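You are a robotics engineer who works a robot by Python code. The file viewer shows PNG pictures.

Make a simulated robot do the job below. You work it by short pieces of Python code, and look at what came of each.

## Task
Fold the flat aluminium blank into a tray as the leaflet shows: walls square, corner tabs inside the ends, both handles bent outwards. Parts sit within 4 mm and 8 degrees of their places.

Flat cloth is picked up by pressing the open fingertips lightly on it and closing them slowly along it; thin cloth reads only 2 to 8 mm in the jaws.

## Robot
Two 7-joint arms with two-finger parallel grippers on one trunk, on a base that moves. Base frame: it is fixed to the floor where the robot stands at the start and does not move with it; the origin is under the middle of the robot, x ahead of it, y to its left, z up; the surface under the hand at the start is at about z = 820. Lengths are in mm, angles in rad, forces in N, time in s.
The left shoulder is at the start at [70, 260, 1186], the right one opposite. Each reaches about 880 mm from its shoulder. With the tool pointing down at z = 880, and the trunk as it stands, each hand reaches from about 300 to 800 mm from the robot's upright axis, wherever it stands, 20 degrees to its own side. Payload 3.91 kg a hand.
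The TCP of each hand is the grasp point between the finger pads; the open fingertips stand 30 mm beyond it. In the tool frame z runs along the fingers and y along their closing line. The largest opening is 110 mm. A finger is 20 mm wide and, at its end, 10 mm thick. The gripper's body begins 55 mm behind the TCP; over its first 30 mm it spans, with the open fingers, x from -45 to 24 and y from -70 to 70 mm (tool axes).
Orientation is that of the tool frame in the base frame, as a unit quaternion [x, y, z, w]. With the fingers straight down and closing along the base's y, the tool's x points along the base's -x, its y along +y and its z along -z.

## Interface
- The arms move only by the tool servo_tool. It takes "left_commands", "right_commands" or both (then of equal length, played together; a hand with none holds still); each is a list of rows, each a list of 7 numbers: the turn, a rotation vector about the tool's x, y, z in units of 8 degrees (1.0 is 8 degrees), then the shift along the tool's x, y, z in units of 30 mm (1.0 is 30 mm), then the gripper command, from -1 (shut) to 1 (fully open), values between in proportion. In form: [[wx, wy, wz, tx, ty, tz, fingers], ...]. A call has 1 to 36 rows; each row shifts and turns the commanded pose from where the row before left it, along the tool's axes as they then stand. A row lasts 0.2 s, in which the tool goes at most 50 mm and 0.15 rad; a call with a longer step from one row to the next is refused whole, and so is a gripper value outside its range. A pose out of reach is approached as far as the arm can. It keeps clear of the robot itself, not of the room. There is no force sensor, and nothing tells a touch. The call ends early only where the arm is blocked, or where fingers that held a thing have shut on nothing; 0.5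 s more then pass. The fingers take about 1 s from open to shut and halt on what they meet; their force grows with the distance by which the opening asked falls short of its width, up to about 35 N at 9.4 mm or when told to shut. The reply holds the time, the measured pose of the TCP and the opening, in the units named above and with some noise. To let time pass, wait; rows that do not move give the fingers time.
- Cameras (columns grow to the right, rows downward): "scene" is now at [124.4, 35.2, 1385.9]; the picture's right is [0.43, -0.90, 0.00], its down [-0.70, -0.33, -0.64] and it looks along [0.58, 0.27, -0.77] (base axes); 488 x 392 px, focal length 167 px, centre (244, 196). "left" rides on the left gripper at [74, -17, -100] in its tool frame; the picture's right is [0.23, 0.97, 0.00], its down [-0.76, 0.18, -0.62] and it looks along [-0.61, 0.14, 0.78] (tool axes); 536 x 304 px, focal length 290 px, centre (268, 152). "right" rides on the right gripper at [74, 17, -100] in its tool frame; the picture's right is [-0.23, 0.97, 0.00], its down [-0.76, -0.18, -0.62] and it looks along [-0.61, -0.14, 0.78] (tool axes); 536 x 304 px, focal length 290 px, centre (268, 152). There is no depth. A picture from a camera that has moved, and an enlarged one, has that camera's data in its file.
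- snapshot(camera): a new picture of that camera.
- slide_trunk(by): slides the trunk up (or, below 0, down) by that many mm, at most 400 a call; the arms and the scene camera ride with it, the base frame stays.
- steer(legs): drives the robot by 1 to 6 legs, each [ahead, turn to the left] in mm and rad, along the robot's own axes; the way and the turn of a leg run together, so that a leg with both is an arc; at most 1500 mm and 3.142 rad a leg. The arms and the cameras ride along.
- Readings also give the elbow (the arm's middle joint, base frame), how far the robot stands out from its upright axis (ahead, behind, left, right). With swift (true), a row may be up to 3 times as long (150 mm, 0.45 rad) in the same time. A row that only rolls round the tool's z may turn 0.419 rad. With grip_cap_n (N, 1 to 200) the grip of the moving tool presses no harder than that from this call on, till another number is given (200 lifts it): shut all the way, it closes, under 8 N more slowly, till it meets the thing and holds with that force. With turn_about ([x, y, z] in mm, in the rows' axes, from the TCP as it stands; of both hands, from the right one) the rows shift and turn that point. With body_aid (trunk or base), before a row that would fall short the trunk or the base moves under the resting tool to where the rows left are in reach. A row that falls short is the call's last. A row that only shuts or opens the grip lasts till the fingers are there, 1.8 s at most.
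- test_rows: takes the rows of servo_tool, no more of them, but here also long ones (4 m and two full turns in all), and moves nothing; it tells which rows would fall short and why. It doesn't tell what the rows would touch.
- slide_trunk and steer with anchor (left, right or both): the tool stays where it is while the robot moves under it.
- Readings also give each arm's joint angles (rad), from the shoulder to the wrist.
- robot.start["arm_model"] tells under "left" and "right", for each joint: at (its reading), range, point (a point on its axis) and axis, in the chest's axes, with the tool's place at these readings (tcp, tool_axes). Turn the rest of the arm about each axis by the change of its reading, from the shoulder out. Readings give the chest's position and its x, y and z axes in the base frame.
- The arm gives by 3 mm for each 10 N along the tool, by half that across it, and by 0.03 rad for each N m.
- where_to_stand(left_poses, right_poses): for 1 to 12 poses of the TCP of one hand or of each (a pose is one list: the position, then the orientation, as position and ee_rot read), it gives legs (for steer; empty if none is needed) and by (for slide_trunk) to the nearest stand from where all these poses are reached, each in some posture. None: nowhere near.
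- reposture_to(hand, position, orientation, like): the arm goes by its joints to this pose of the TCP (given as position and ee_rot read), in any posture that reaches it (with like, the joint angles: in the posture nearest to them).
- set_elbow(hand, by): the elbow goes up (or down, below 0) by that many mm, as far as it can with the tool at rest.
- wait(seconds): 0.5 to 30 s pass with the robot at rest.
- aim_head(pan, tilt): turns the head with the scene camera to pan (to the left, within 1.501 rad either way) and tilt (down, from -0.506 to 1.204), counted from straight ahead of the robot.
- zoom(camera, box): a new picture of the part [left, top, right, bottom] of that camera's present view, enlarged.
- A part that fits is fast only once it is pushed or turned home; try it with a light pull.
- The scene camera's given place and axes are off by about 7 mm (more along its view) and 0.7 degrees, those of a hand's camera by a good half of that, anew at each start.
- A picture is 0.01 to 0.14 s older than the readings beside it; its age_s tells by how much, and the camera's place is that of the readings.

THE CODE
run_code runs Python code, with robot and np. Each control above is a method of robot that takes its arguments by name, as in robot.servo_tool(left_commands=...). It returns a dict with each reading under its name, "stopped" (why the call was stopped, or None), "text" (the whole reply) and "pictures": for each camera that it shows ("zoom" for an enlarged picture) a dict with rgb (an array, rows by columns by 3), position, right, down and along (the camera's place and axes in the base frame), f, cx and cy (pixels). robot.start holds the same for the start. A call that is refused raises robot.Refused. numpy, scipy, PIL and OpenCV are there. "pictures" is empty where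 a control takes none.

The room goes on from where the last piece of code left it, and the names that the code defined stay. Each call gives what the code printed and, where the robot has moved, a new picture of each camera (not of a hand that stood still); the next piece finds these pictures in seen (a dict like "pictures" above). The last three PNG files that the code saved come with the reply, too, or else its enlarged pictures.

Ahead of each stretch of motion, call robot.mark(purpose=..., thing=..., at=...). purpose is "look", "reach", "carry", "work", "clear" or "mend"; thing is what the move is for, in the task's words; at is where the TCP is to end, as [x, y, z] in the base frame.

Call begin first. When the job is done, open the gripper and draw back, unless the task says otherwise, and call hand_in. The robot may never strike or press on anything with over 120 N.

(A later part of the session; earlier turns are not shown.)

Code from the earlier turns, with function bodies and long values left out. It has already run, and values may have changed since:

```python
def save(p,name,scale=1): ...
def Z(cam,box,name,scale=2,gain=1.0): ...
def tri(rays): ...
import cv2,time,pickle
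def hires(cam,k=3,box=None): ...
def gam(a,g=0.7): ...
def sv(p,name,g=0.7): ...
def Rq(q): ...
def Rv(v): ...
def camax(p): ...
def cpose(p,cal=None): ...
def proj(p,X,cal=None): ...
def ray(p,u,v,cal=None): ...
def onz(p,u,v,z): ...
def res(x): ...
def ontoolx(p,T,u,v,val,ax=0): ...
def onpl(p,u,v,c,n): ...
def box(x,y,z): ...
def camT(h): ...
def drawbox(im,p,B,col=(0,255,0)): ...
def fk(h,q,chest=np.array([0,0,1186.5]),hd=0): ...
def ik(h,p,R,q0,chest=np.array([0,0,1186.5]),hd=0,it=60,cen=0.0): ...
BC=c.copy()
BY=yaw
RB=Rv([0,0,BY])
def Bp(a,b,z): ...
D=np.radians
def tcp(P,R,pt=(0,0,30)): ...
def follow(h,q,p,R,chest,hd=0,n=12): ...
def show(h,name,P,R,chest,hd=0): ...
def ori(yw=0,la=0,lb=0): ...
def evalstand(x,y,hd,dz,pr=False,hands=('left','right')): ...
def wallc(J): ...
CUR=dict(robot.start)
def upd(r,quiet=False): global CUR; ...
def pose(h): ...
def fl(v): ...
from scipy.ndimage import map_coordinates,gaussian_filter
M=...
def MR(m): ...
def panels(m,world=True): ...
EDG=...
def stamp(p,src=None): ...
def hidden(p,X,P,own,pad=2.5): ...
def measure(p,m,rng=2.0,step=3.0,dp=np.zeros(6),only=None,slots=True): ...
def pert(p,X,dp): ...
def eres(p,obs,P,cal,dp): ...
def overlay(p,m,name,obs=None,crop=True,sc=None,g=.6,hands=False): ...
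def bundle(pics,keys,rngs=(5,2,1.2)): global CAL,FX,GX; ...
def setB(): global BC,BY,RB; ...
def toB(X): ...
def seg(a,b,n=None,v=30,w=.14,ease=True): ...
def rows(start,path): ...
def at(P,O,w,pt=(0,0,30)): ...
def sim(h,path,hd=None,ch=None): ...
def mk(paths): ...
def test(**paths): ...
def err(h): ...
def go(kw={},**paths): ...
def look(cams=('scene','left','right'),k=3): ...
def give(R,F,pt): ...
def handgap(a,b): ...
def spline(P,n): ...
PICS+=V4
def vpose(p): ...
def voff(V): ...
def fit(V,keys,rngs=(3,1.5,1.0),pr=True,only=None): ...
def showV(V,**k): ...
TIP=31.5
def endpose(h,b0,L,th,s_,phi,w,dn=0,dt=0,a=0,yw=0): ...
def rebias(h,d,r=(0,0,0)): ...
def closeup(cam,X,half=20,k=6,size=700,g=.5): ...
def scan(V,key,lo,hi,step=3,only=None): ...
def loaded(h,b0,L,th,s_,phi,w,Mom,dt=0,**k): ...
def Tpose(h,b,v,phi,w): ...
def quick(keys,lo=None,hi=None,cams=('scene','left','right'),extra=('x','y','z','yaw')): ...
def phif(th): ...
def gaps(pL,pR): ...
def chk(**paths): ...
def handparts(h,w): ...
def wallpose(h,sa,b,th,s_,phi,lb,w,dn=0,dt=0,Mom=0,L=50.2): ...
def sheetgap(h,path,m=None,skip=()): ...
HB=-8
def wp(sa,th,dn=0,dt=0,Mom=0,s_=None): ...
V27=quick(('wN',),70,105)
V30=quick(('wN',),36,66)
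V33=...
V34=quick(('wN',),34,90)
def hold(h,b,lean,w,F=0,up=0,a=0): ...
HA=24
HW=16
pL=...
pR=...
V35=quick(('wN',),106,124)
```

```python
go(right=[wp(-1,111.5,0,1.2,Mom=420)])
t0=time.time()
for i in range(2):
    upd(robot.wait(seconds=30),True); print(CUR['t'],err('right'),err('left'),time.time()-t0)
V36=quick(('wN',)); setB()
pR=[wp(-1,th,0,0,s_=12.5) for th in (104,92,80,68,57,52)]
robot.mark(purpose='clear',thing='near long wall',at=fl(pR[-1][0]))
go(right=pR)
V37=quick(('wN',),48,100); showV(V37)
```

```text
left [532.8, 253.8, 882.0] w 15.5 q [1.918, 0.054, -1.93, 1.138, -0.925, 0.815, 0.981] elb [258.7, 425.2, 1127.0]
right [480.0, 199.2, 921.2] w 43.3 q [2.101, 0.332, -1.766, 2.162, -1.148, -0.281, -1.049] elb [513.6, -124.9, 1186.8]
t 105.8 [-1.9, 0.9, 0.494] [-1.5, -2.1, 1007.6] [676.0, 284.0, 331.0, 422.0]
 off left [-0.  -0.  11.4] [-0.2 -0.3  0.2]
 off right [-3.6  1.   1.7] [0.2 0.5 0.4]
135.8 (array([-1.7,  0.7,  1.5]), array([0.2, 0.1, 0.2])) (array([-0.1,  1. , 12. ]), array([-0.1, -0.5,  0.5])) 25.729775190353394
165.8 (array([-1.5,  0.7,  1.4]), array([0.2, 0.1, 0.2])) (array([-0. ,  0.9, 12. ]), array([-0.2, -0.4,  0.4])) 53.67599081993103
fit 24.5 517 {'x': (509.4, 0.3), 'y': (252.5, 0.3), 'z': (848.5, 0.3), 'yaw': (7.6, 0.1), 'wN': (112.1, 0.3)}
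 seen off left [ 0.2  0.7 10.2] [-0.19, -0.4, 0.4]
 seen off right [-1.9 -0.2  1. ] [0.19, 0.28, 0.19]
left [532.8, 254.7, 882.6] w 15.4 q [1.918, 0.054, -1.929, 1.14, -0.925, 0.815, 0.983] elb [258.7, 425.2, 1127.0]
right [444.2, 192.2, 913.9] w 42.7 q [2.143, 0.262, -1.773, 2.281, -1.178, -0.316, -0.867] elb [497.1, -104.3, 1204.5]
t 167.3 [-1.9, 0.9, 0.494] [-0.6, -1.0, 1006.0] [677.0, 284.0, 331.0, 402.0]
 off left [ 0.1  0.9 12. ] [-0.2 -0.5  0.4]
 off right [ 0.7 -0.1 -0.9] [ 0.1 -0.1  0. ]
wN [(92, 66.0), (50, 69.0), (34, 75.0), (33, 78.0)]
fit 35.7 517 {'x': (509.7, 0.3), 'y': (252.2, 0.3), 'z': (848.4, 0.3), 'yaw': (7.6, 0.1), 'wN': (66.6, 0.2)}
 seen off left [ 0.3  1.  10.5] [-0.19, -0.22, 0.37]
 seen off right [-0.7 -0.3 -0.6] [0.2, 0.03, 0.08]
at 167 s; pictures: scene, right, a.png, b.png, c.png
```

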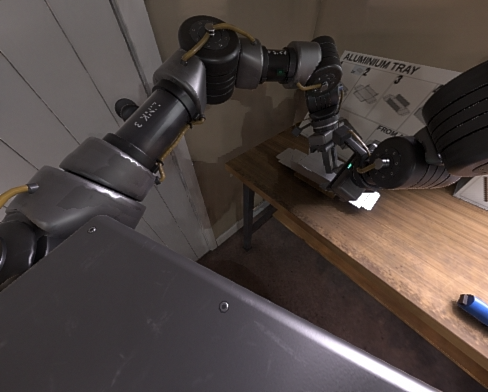

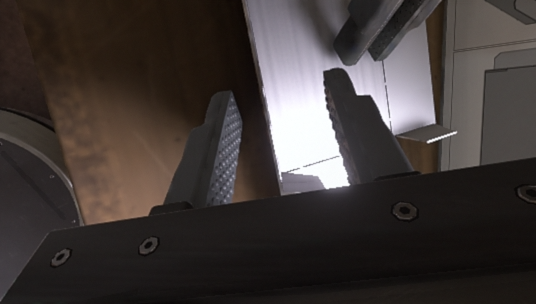

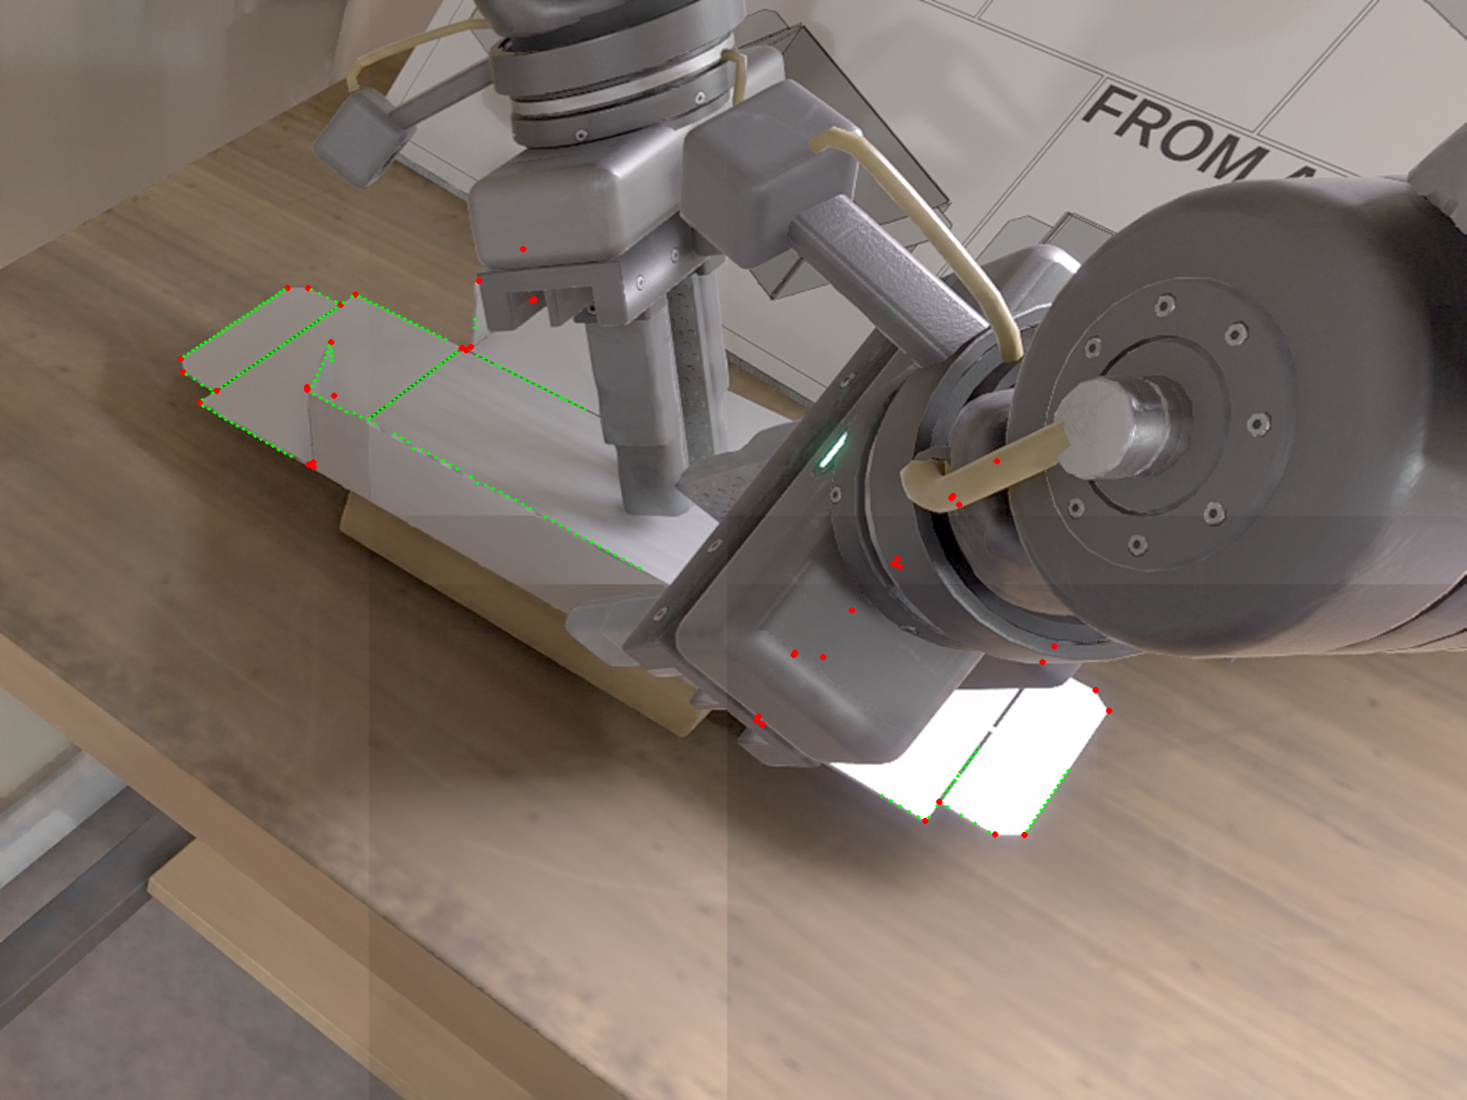

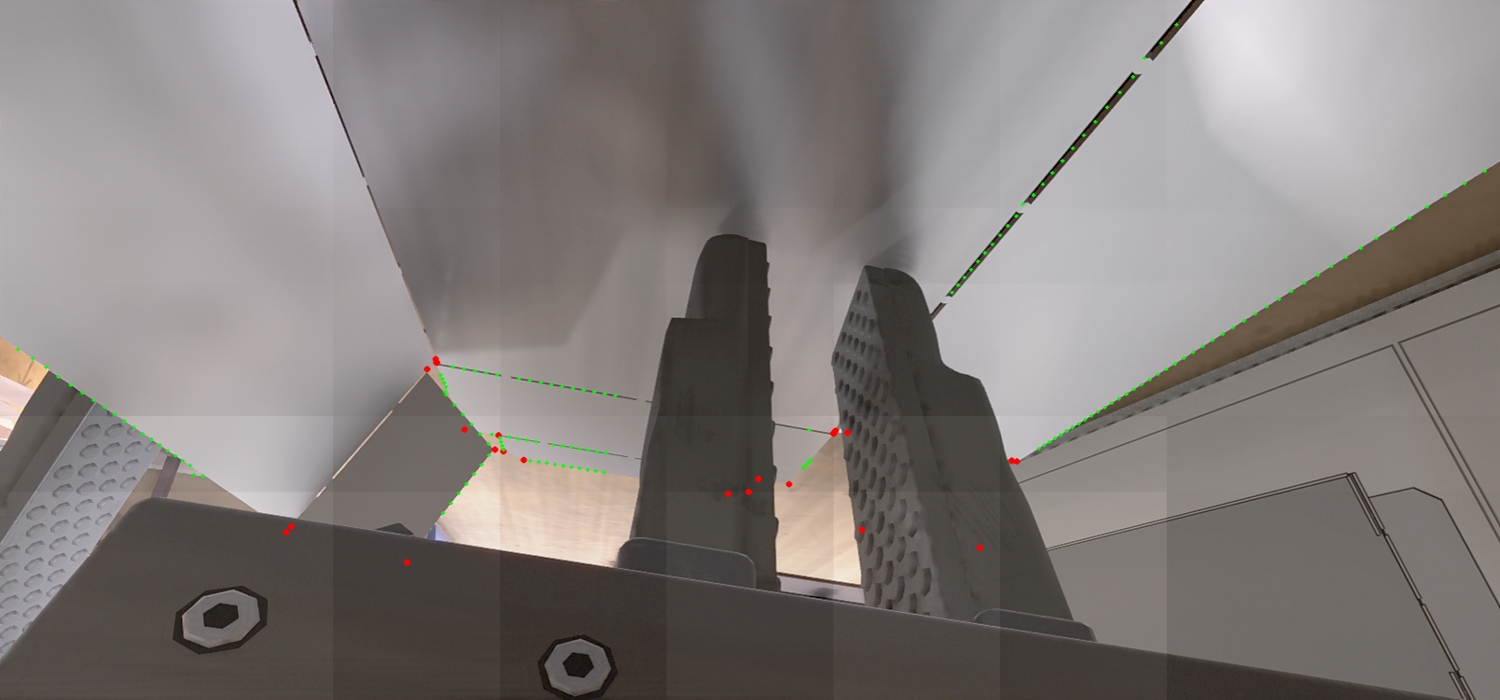

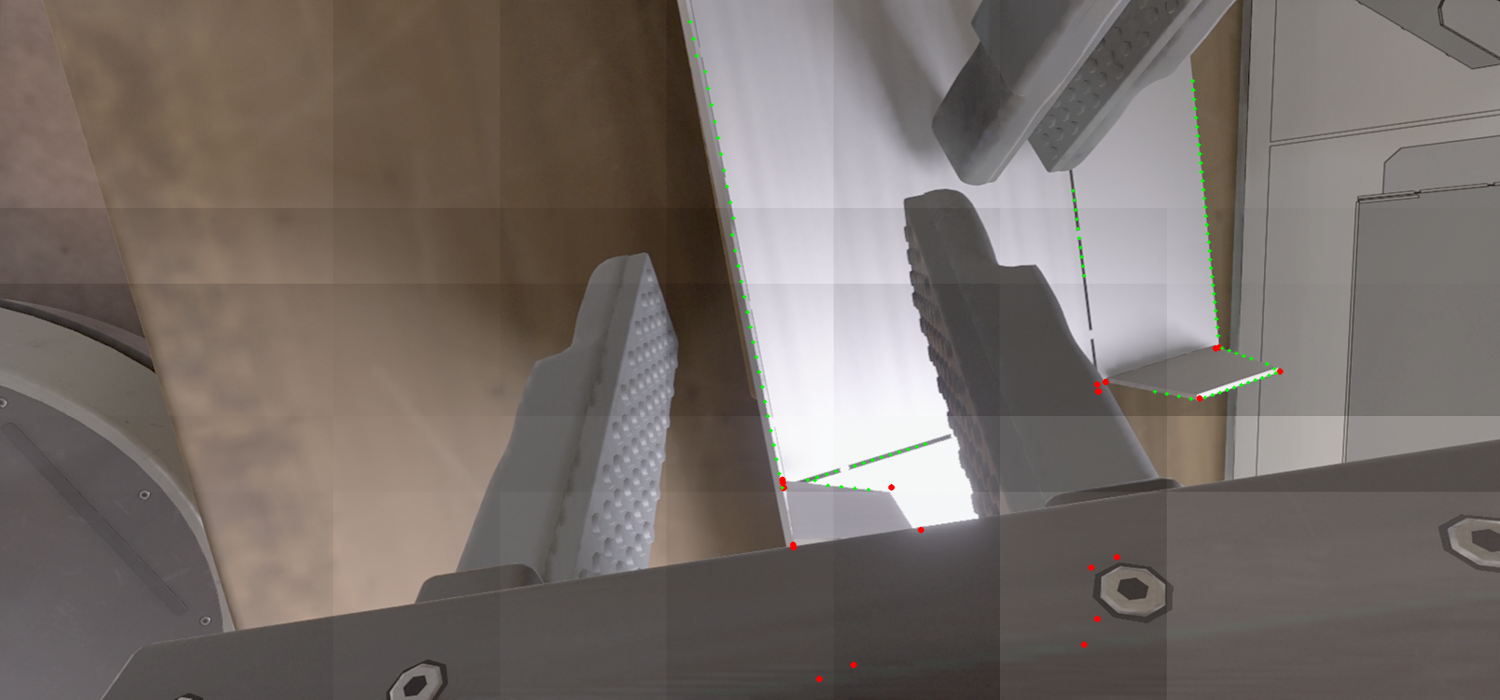

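```python
TH=1.5
def pnorm(V):
    n=np.cross(V[1]-V[0],V[-1]-V[0]); return n/np.linalg.norm(n)
EDG2=list(EDG)
for n in 'FN': EDG2+=[('w'+n,0,1,.1,.95,'u'),('w'+n,2,3,.05,.9,'u'),('w'+n,3,0,.03,.97,'r')]
for k in 'LR': EDG2+=[('e'+k,3,0,.03,.97,'r')]
def armhid(p,X):
    hid=np.zeros(len(X),bool)
    if p['cam']!='scene' or 'arms' not in p: return hid
    o=cpose(p)[0]; d=X-o; L=np.linalg.norm(d,axis=1); d=d/L[:,None]
    for J in p['arms']:
        for i,r_ in ((3,62),(4,56)):
            for t in np.linspace(0,1,8):
                c_=J[i]*(1-t)+J[i+1]*t-o; s_=d@c_; hid|=(s_>0)&(s_<L)&(c_@c_-s_**2<r_**2)
    return hid
_stamp0=stamp
def stamp(p,src=None):
    _stamp0(p,src); p['arms']=[fk(h,CUR[h+'_joint angles'],np.array(CUR['chest position']),CUR['robot x, y, heading'][2])[2] for h in ('left','right')]; return p
def measure(p,m,rng=2.0,step=3.0,dp=np.zeros(6),only=None,slots=True):
    if 'g' not in p: p['g']=np.stack([gaussian_filter(np.sqrt(p['rgb'][...,i].astype(np.float32)),.7) for i in range(3)])
    P=panels(m); obs=[]; Hh,Ww=p['rgb'].shape[:2]; o=cpose(p)[0]
    for n,i,j,a,b,kind in EDG2:
        if only and n not in only: continue
        if kind=='s' and (not slots or abs(m[n])>25): continue
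        if kind in 'ur' and abs(m[n])<60: continue
        if kind=='u': continue
        V=P[n]; nn=pnorm(V); A_,B_=V[i],V[j]; e=(B_-A_)/np.linalg.norm(B_-A_); mo=np.cross(e,nn); mo*=np.sign(mo@(A_-V.mean(0)))
        ts=np.linspace(a,b,max(2,int(np.linalg.norm(B_-A_)*(b-a)/step))); X=A_+np.outer(ts,B_-A_)
        if kind=='r':
            out=nn*np.sign(nn@(A_-P['base'].mean(0)))
            if (o-A_)@out<10: continue
            hid=hidden(p,X+out*1.5,P,n)
        else: hid=hidden(p,X,P,n)
        hid|=armhid(p,X); pj=lambda Y:proj(p,pert(p,Y,dp)); U=pj(X); U2=pj(X+e); Un=pj(X+nn*TH/2)
        for t,x,u,u2,un,hd_ in zip(ts,X,U,U2,Un,hid):
            zc=(x-o)@p['A'][:,2]
            if hd_ or zc<20: continue
            ppm=p['f']/zc; d=(u2-u)/np.linalg.norm(u2-u); nr=np.array([-d[1],d[0]]); hw=(un-u)@nr; sd=np.sign((o-x)@nn)
            two=kind=='e' and (o-x)@mo>0; side=0 if two else sd; u=u+(un-u)*side
            r_=max(2.5,rng*ppm); k2=int(round(abs(hw)*4)) if two and abs(hw)>1.1 else 0; R_=r_+k2/4
            if not(R_+2<u[0]<Ww-R_-2 and R_+2<u[1]<Hh-R_-2): continue
            ss=np.arange(-int(R_*4),int(R_*4)+1)/4; ln_=min(6,max(1.5,np.linalg.norm(u2-u)*1.1))
            Q=(u-.5+ss[None,:,None]*nr+np.linspace(-ln_,ln_,5)[:,None,None]*d)
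            pr_=np.stack([map_coordinates(g,[Q[...,1],Q[...,0]],order=1).mean(0) for g in p['g']])
            if kind!='s':
                sc=np.linalg.norm(gaussian_filter(pr_,(0,1.5),order=(0,1),mode='nearest'),axis=0)*4
                if k2: g1,g2=sc[2*k2:],sc[:-2*k2]; sc=np.sqrt(g1*g2); ss=ss[k2:-k2]
                thr=.16 if k2 else .22
            else: sg=max(3,1.6*ppm); sc=gaussian_filter(pr_.sum(0),sg,order=2,mode='nearest',truncate=6)*sg**2; thr=.4
            k=sc.argmax()
            if k<2 or k>len(ss)-3 or sc[k]<thr: continue
            obs.append((n,i,j,t,u+nr*ss[k],nr,max(.35,.3*ppm)*(2 if kind=='r' else 1),side))
    return obs
def eres(p,obs,P,cal,dp):
    if not obs: return np.zeros(0)
    N={n:pnorm(V)*TH/2 for n,V in P.items()}
    X=np.array([P[o[0]][o[1]]*(1-o[3])+P[o[0]][o[2]]*o[3]+N[o[0]]*o[7] for o in obs]); U=proj(p,pert(p,X,dp),cal)
    r_=((U-np.array([o[4] for o in obs]))*np.array([o[5] for o in obs])).sum(1)/np.array([o[6] for o in obs])
    return np.sign(r_)*np.sqrt(2*np.log1p(r_**2/2))
Mnow=dict(M); ANG=['wF','wN','eL','eR','hL','hR','tFL','tFR','tNL','tNR']
M.update({k:0. for k in ANG}); M.update(x=508.7,y=254.,z=847.9,yaw=6.65)
bundle(PICS,['x','y','z','yaw','A','Hw','Bw','t0','t1','Lt','Be','He','Ae','Ah','Lh'],rngs=(1.5,1.0))
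dims={k:M[k] for k in ['A','Hw','Bw','t0','t1','Lt','Be','He','Ae','Ah','Lh']}; ZM=M['z']
M.update(Mnow); M.update(dims); M['z']=ZM
def setB():
    global BC,BY,RB
    BC=np.array([M['x'],M['y'],ZM+.75]); BY=D(M['yaw']); RB=Rv([0,0,BY])
for V,a in ((V27,94),(V30,43),(V33,91),(V34,51),(V36,112),(V37,66.6)):
    M['wN']=a; M['yaw']=7.6 if V in (V36,V37) else 6.9; fit(V,['x','y','z','yaw','wN','tNR'],rngs=(2.5,1.5,1))
showV(V37)
```

```text
1.5 98.8 2672
1.0 93.4 2676
{'x': (508.81, 0.21), 'y': (254.01, 0.22), 'z': (847.88, 0.59), 'yaw': (6.68, 0.06), 'A': (49.92, 0.06), 'Hw': (50.18, 0.07), 'Bw': (82.85, 0.09), 't0': (3.82, 0.17), 't1': (10.15, 0.09), 'Lt': (24.18, 0.06), 'Be': (84.97, 0.1), 'He': (49.98, 0.07), 'Ae': (50.18, 0.07), 'Ah': (40.13, 0.11), 'Lh': (22.13, 0.06)}
{'scene': [-2.3519, 12.7753, -4.2122, 0.0082, -0.0023, 0.0039, 0.0, 0.0012], 'left': [-7.9283, -1.4304, 8.4778, 0.0012, -0.0014, -0.0011, 0.0, -0.0004], 'right': [-4.8381, 2.6858, 7.3353, -0.0058, -0.0035, -0.0072, 0.0, 0.0013]}
mat z [818.6 817.5 820.5]
[[0.0, 0.2, 0.2], [0.3, 0.1, 0.3], [-0.0, 0.3, -0.1], [0.0, -0.1, 0.1], [-0.0, -0.1, 0.5], [0.3, -0.1, 0.1], [-0.2, -0.9, -0.6], [-0.3, -0.1, 0.0], [-0.1, 0.0, -0.1], [0.9, 0.7, -0.5], [0.0, 0.1, -0.2], [-0.1, 0.1, -0.0], [0.1, 0.2, -0.2], [-0.9, -0.4, 0.4]]
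Traceback (most recent call last):
  File "code59", line 69, in <module>
    M['wN']=a; M['yaw']=7.6 if V in (V36,V37) else 6.9; fit(V,['x','y','z','yaw','wN','tNR'],rngs=(2.5,1.5,1))
                               ^^^^^^^^^^^^^^
ValueError: The truth value of an array with more than one element is ambiguous. Use a.any() or a.all()
at 167 s; pictures: none, as the robot has not moved
```

```python
for V,a,yw in ((V27,94,6.9),(V30,43,6.9),(V33,91,7),(V34,51,7),(V36,112,7.6),(V37,66.6,7.6)):
    M['wN']=a; M['yaw']=yw; M['tNR']=78.; fit(V,['x','y','z','yaw','wN','tNR'],rngs=(2.5,1.5,1))
overlay(V37[2],M,'a.png',V37[2]['obs'],crop=False); setB()
```

```text
fit 33.4 606 {'x': (508.7, 0.3), 'y': (253.8, 0.3), 'z': (848.0, 0.3), 'yaw': (7.0, 0.1), 'wN': (93.7, 0.2), 'tNR': (77.1, 0.9)}
 seen off left [-23.6   2.5   9.6] [-0.06, -0.36, 0.07]
 seen off right [26.1  3.4  9.6] [-0.13, 0.36, -0.82]
fit 35.6 519 {'x': (509.1, 0.3), 'y': (253.7, 0.3), 'z': (847.6, 0.3), 'yaw': (7.0, 0.1), 'wN': (42.1, 0.2), 'tNR': (72.2, 5.3)}
 seen off left [-23.8   3.3   9.8] [-0.03, -0.25, 0.12]
 seen off right [-9.6  3.4 -5.1] [-0.04, -0.31, -1.01]
fit 39.5 614 {'x': (509.2, 0.3), 'y': (252.9, 0.3), 'z': (848.1, 0.3), 'yaw': (7.1, 0.1), 'wN': (91.0, 0.2), 'tNR': (77.1, 1.2)}
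 seen off left [-23.3  -0.3   9.6] [-0.01, -0.39, 0.2]
 seen off right [24.8  2.7  8.7] [-0.25, 0.28, -0.97]
fit 46.0 541 {'x': (509.3, 0.4), 'y': (252.6, 0.3), 'z': (847.7, 0.3), 'yaw': (7.1, 0.1), 'wN': (50.7, 0.2), 'tNR': (76.5, 1.7)}
 seen off left [-24.    1.1  10.1] [-0.07, -0.25, 0.18]
 seen off right [-9.9  0.9 -9. ] [0.1, -0.23, -0.59]
fit 17.1 611 {'x': (509.9, 0.3), 'y': (252.5, 0.3), 'z': (847.8, 0.3), 'yaw': (7.6, 0.1), 'wN': (112.3, 0.2), 'tNR': (75.5, 0.8)}
 seen off left [ 0.6  0.6 10.3] [-0.2, -0.42, 0.42]
 seen off right [38.5  0.9  6.3] [0.21, 0.27, -0.44]
fit 19.6 562 {'x': (509.9, 0.3), 'y': (252.5, 0.3), 'z': (847.9, 0.3), 'yaw': (7.7, 0.1), 'wN': (66.2, 0.1), 'tNR': (74.3, 2.0)}
 seen off left [ 0.6  0.7 10.4] [-0.26, -0.31, 0.36]
 seen off right [-0.3 -0.3 -0.5] [0.21, 0.05, 0.08]
at 167 s; pictures: a.png
```

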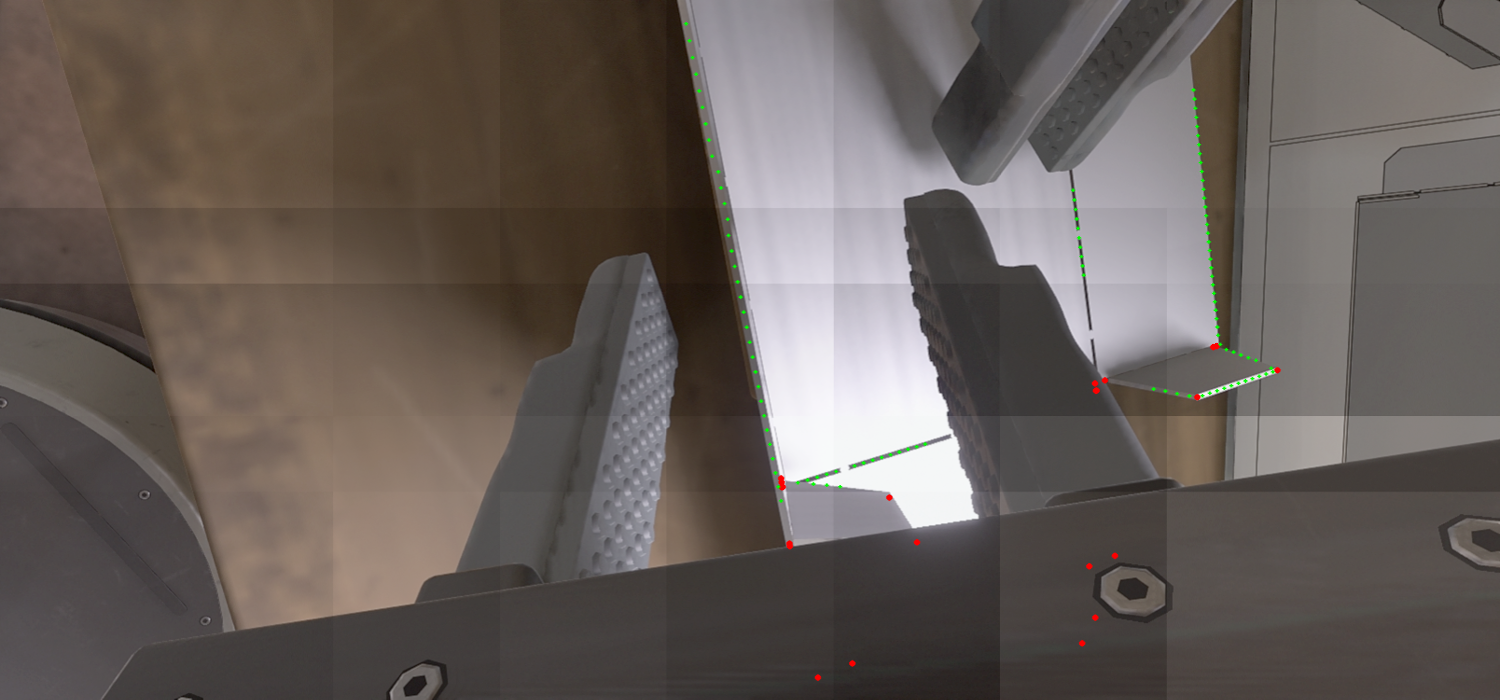

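```python
pR=[wp(-1,th,0,dt,Mom=Mo) for th,dt,Mo in ((64,0,0),(77,.3,80),(90,.6,170),(102,.8,250),(110,.9,300))]
robot.mark(purpose='work',thing='near long wall',at=fl(wp(-1,111)[0]))
go(right=pR)
V38=quick(('wN',),104,116)
for i in range(3):
    upd(robot.wait(seconds=30),True); print(CUR['t'],err('right'),err('left'))
V39=quick(('wN',)); overlay(V39[0],M,'a.png',V39[0]['obs'],crop=False)
```

```text
left [532.7, 254.7, 882.6] w 15.4 q [1.918, 0.054, -1.93, 1.138, -0.925, 0.815, 0.981] elb [258.7, 425.2, 1127.0]
right [482.1, 197.5, 922.6] w 43.4 q [2.103, 0.34, -1.768, 2.166, -1.141, -0.278, -1.061] elb [512.2, -127.7, 1188.5]
t 168.7 [-1.9, 0.9, 0.494] [-0.9, -1.1, 1006.0] [676.0, 284.0, 331.0, 425.0]
 off left [ 0.   0.9 12. ] [-0.2 -0.5  0.3]
 off right [-1.5 -0.2  2.1] [0.1 0.5 0.2]
wN [(178, 113.0), (164, 110.0), (134, 116.0), (132, 107.0)]
fit 20.7 608 {'x': (510.0, 0.3), 'y': (252.4, 0.3), 'z': (848.0, 0.3), 'yaw': (7.6, 0.1), 'wN': (111.1, 0.2)}
 seen off left [ 0.7  0.4 10.3] [-0.2, -0.41, 0.38]
 seen off right [-2.   0.1  1.4] [0.17, 0.57, 0.11]
198.7 (array([-1.2, -0.5,  2.2]), array([0.4, 0.5, 0.1])) (array([-0. ,  0.8, 12. ]), array([-0.2, -0.4,  0.4]))
228.7 (array([-1.2, -0.6,  2.1]), array([0.3, 0.4, 0. ])) (array([-0. ,  0.7, 12. ]), array([-0.2, -0.4,  0.4]))
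258.7 (array([-1.1, -0.6,  2. ]), array([0.3, 0.4, 0. ])) (array([-0. ,  0.7, 12. ]), array([-0.2, -0.4,  0.4]))
fit 22.1 612 {'x': (510.0, 0.3), 'y': (252.0, 0.3), 'z': (847.9, 0.3), 'yaw': (8.3, 0.1), 'wN': (111.3, 0.2)}
 seen off left [ 0.6  0.4 10.3] [-0.23, -0.4, 0.41]
 seen off right [-1.6 -0.3  1.3] [0.24, 0.47, 0.05]
at 259 s; pictures: scene, right, a.png
```

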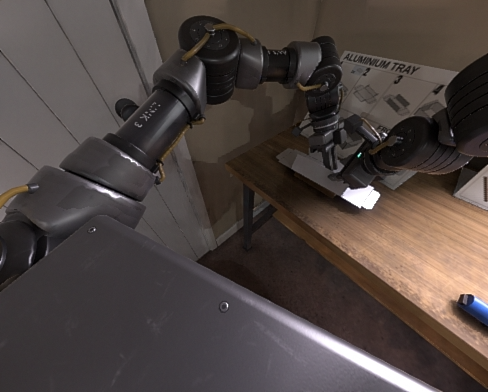

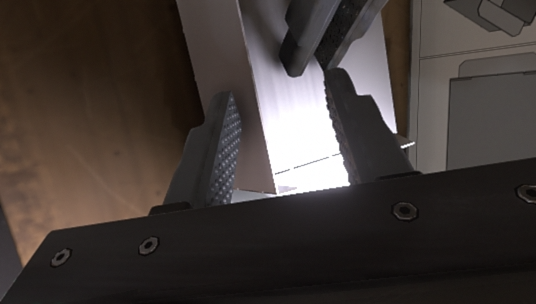

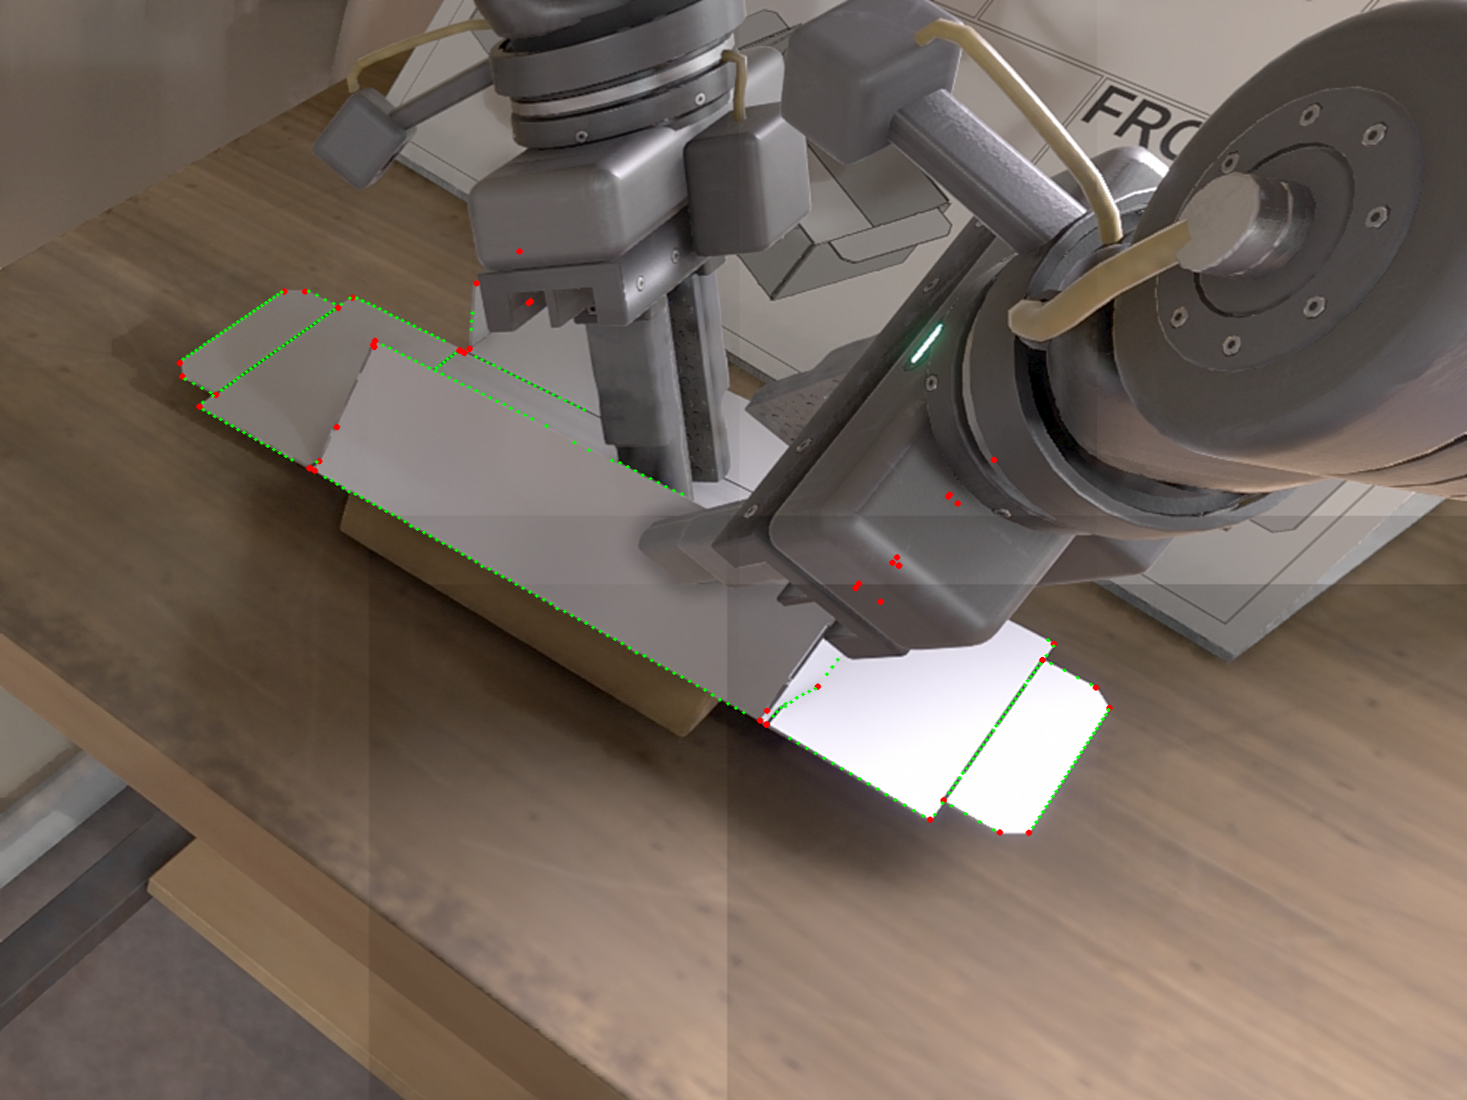

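```python
for i in range(2):
    upd(robot.wait(seconds=30),True); print(CUR['t'],err('right'),err('left'))
V40=quick(('wN',)); setB()
pR=[wp(-1,th,0,0,s_=12) for th in (104,94,84)]
robot.mark(purpose='clear',thing='near long wall',at=fl(pR[-1][0]))
go(right=pR)
V41=quick(('wN',),76,100); showV(V41)
t_,R_=vpose(V41[2]); print(toB(t_+R_@[-10,-CUR['right_gripper_width']/2,TIP]))
```

```text
288.7 (array([-1.1, -0.6,  2. ]), array([0.3, 0.4, 0. ])) (array([-0. ,  0.7, 12. ]), array([-0.2, -0.4,  0.4]))
318.7 (array([-0.4,  0.9,  0.8]), array([0.3, 0.4, 0. ])) (array([-0.1,  0.7, 12. ]), array([-0.2, -0.5,  0.4]))
fit 23.1 609 {'x': (509.9, 0.3), 'y': (251.9, 0.3), 'z': (847.9, 0.3), 'yaw': (8.6, 0.1), 'wN': (111.3, 0.2)}
 seen off left [ 0.6  0.3 10.3] [-0.23, -0.38, 0.39]
 seen off right [-1.5 -0.3  1.2] [0.24, 0.45, 0.05]
left [532.7, 254.5, 882.6] w 15.4 q [1.918, 0.054, -1.929, 1.14, -0.925, 0.815, 0.983] elb [258.7, 425.2, 1127.0]
right [465.2, 194.7, 925.0] w 42.7 q [2.124, 0.325, -1.754, 2.218, -1.159, -0.278, -1.007] elb [508.1, -124.3, 1195.3]
t 319.6 [-1.9, 0.9, 0.494] [-0.8, -1.0, 1005.9] [676.0, 284.0, 331.0, 421.0]
 off left [-0.   0.7 12. ] [-0.2 -0.5  0.4]
 off right [0.  1.2 0.4] [-0.   0.1 -0. ]
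wN [(149, 85.0), (141, 82.0), (98, 100.0), (98, 88.0)]
fit 19.8 624 {'x': (509.7, 0.3), 'y': (252.1, 0.3), 'z': (847.6, 0.3), 'yaw': (8.7, 0.1), 'wN': (83.4, 0.2)}
 seen off left [ 0.4  0.7 10. ] [-0.27, -0.32, 0.37]
 seen off right [-0.4  0.1 -0.6] [0.02, 0.08, 0.03]
[-55.5 -44.9  36.5]
at 320 s; pictures: scene, right, a.png, b.png, c.png
```

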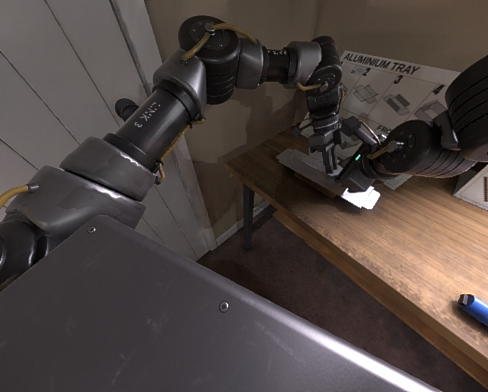

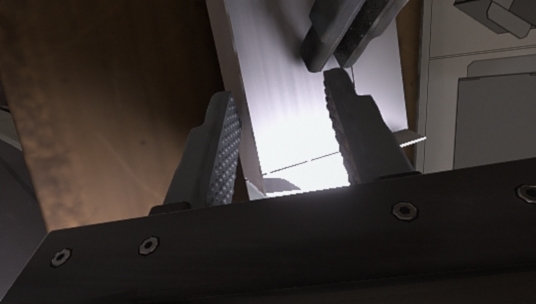

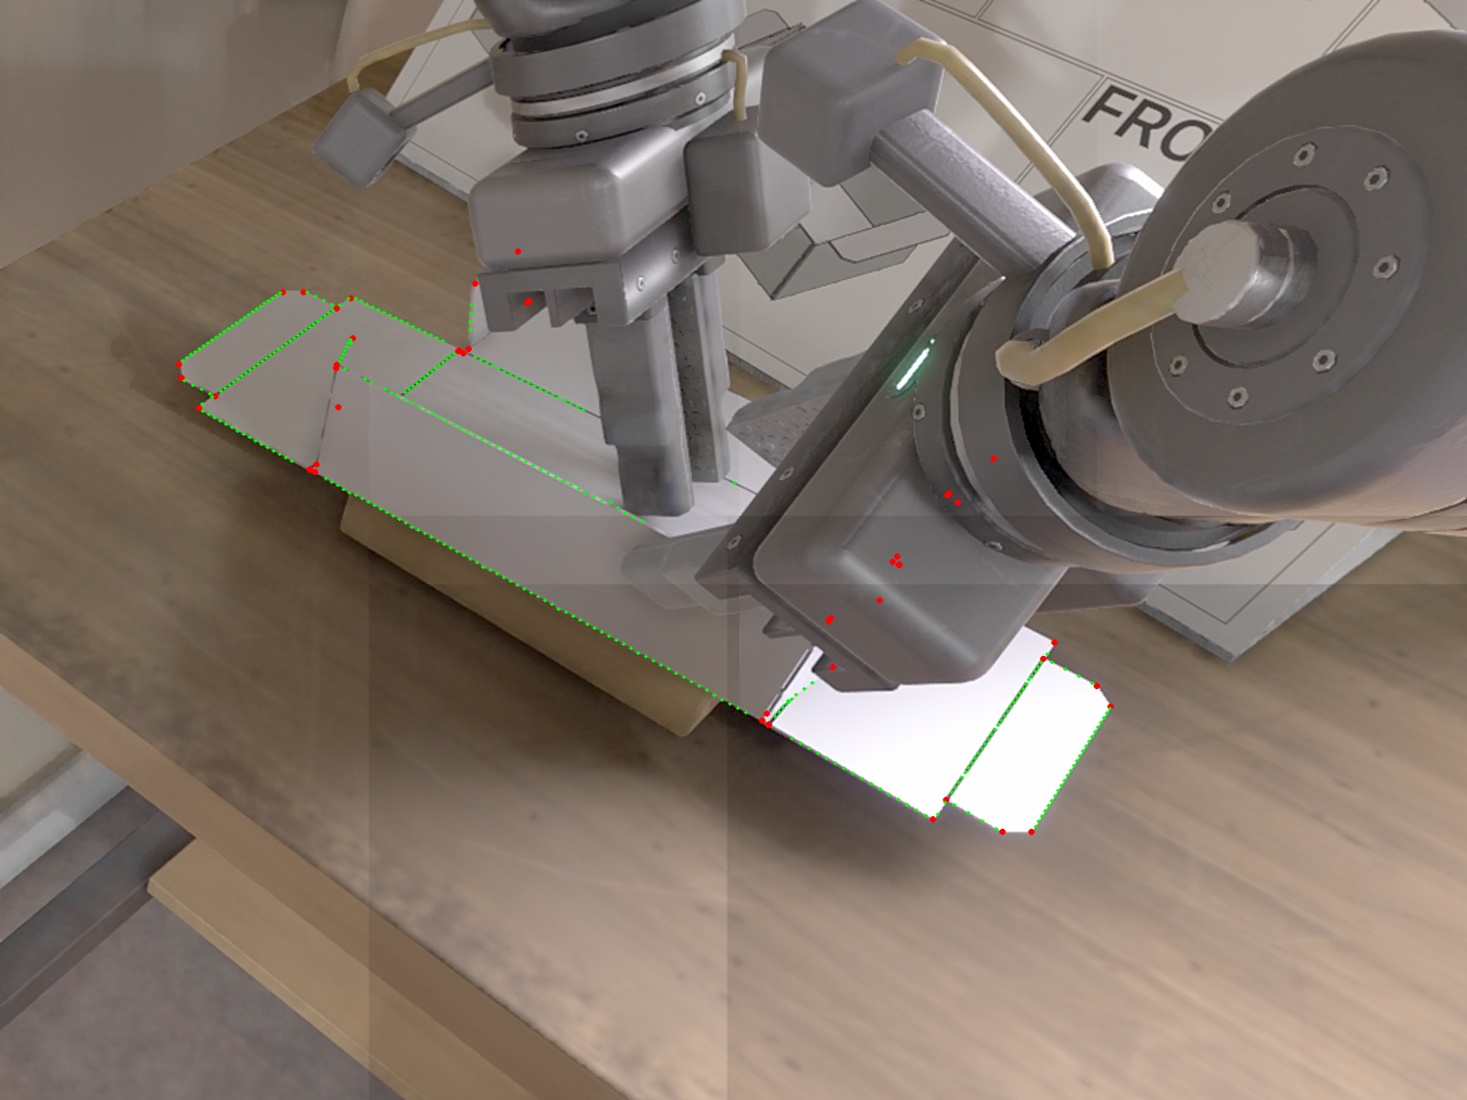

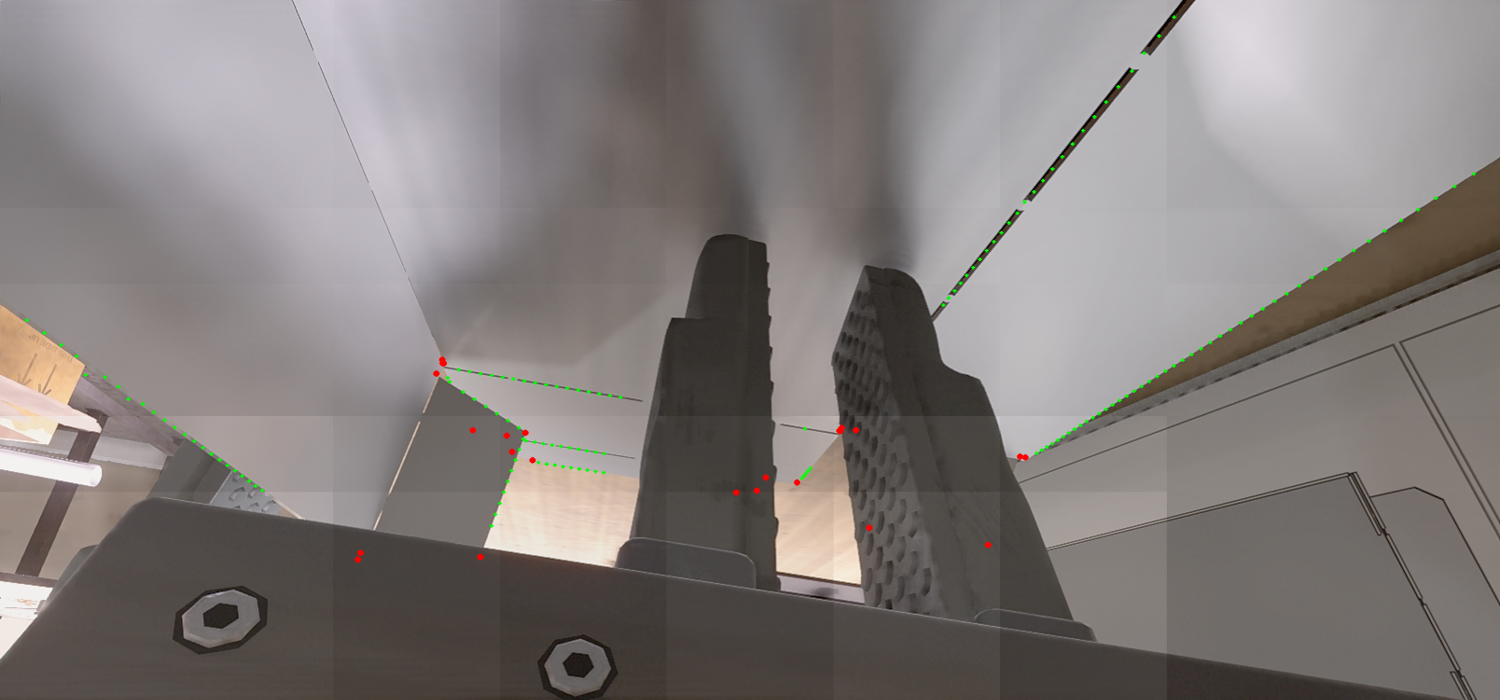

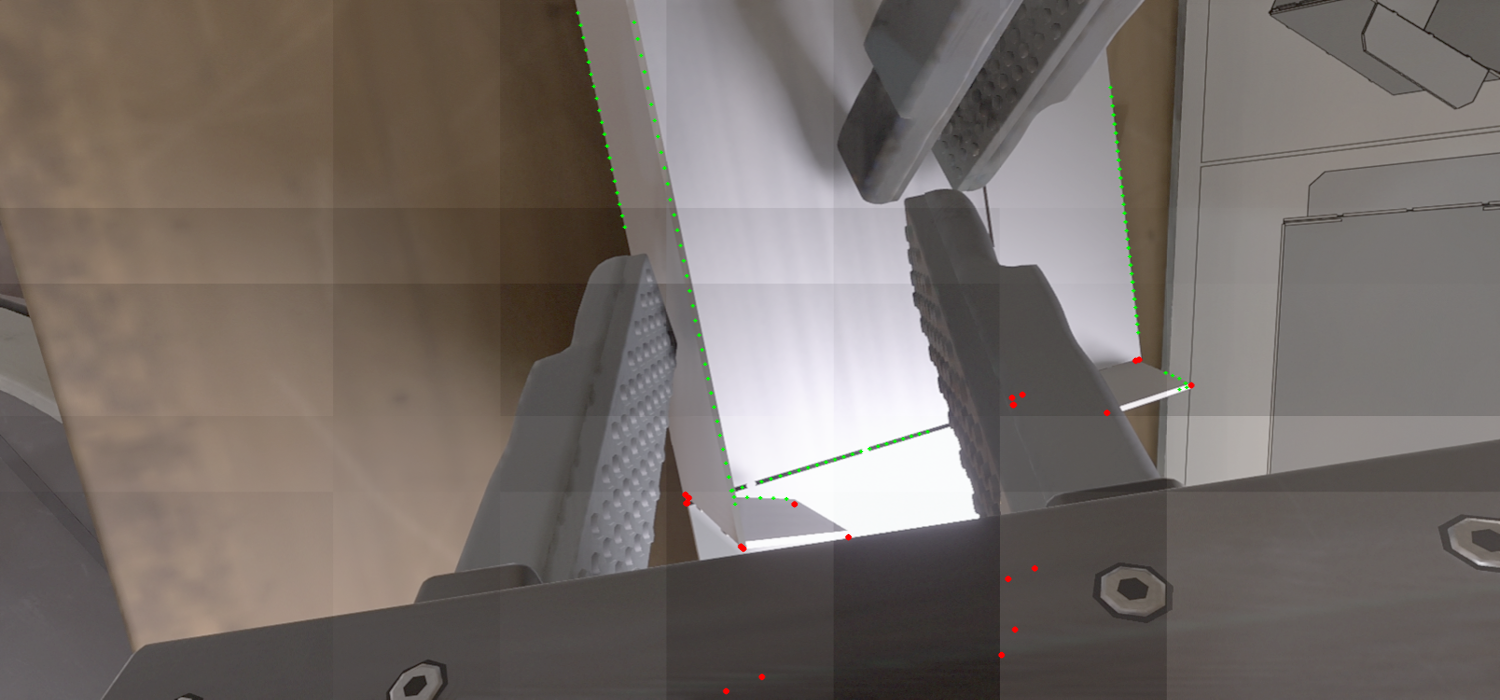

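```python
pR=[wp(-1,th,0,0,s_=12) for th in (74,64)]
go(right=pR)
V42=quick(('wN',),60,86); fit(V42,['wN','tNR','tNL','tFR']); overlay(V42[2],M,'a.png',V42[2]['obs'],crop=False)
```

```text
left [532.7, 254.5, 882.6] w 15.4 q [1.918, 0.054, -1.929, 1.14, -0.925, 0.815, 0.983] elb [258.7, 425.2, 1127.0]
right [454.1, 191.8, 919.9] w 42.7 q [2.131, 0.298, -1.752, 2.255, -1.173, -0.293, -0.946] elb [503.4, -116.0, 1197.7]
t 320.4 [-1.9, 0.9, 0.494] [-0.6, -1.0, 1006.0] [677.0, 284.0, 331.0, 414.0]
 off left [-0.   0.7 12. ] [-0.2 -0.5  0.4]
 off right [ 1.3 -0.  -0.8] [0.1 0.1 0.1]
wN [(158, 66.0), (138, 75.0), (136, 69.0), (126, 78.0)]
fit 21.5 615 {'x': (509.7, 0.3), 'y': (252.1, 0.3), 'z': (848.0, 0.3), 'yaw': (8.7, 0.1), 'wN': (66.1, 0.1)}
 seen off left [ 0.4  0.7 10.5] [-0.27, -0.28, 0.35]
 seen off right [-0.3  0.5  1. ] [0.13, 0.17, 0.09]
fit 17.7 613 {'wN': (66.2, 0.1), 'tNR': (74.9, 1.1), 'tNL': (69.1, 0.5), 'tFR': (77.3, 0.7)}
 seen off left [ 0.4  0.6 10.5] [-0.27, -0.28, 0.35]
 seen off right [-0.2  0.5  0.9] [0.13, 0.17, 0.08]
at 321 s; pictures: scene, right, a.png
```

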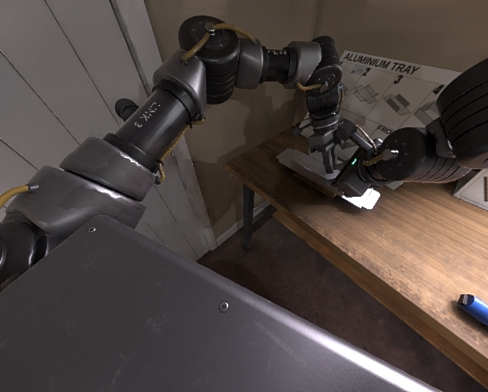

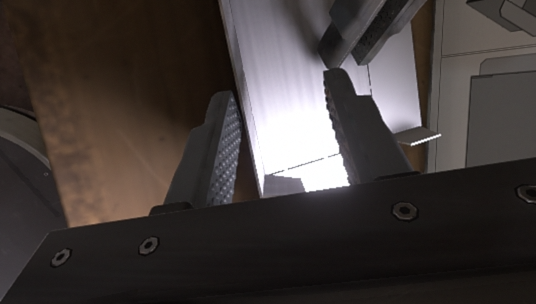

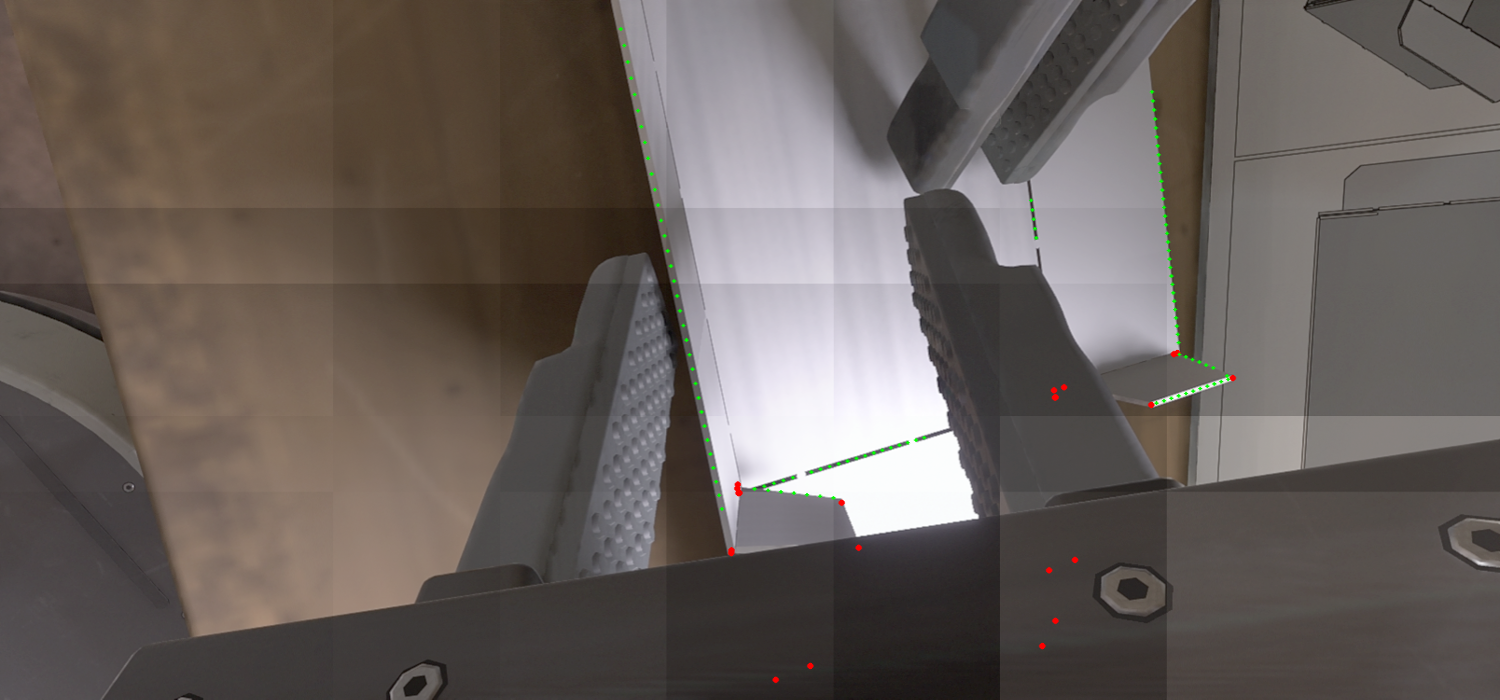

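```python
import inspect
V=quick(['wN'],40,80); print(M['wN'])
upd(robot.wait(seconds=30),True)
V=quick(['wN'],40,80); print(M['wN'],CUR['t'])
showV(V)
```

```text
wN [(154, 67.0), (127, 76.0), (123, 73.0), (122, 70.0)]
fit 17.7 612 {'x': (509.7, 0.3), 'y': (252.1, 0.3), 'z': (848.0, 0.3), 'yaw': (8.7, 0.1), 'wN': (66.2, 0.1)}
 seen off left [ 0.5  0.6 10.4] [-0.27, -0.28, 0.35]
 seen off right [-0.2  0.4  0.9] [0.13, 0.17, 0.08]
66.1592338513705
wN [(133, 67.0), (129, 73.0), (127, 70.0), (116, 64.0)]
fit 19.3 599 {'x': (509.3, 0.3), 'y': (251.8, 0.3), 'z': (847.7, 0.3), 'yaw': (8.6, 0.1), 'wN': (65.3, 0.1)}
 seen off left [ 0.1  0.1 10.1] [-0.28, -0.18, 0.15]
 seen off right [-0.2  0.3  0.8] [0.12, 0.19, 0.08]
65.29996638358212 350.6
at 351 s; pictures: scene, a.png, b.png, c.png
```

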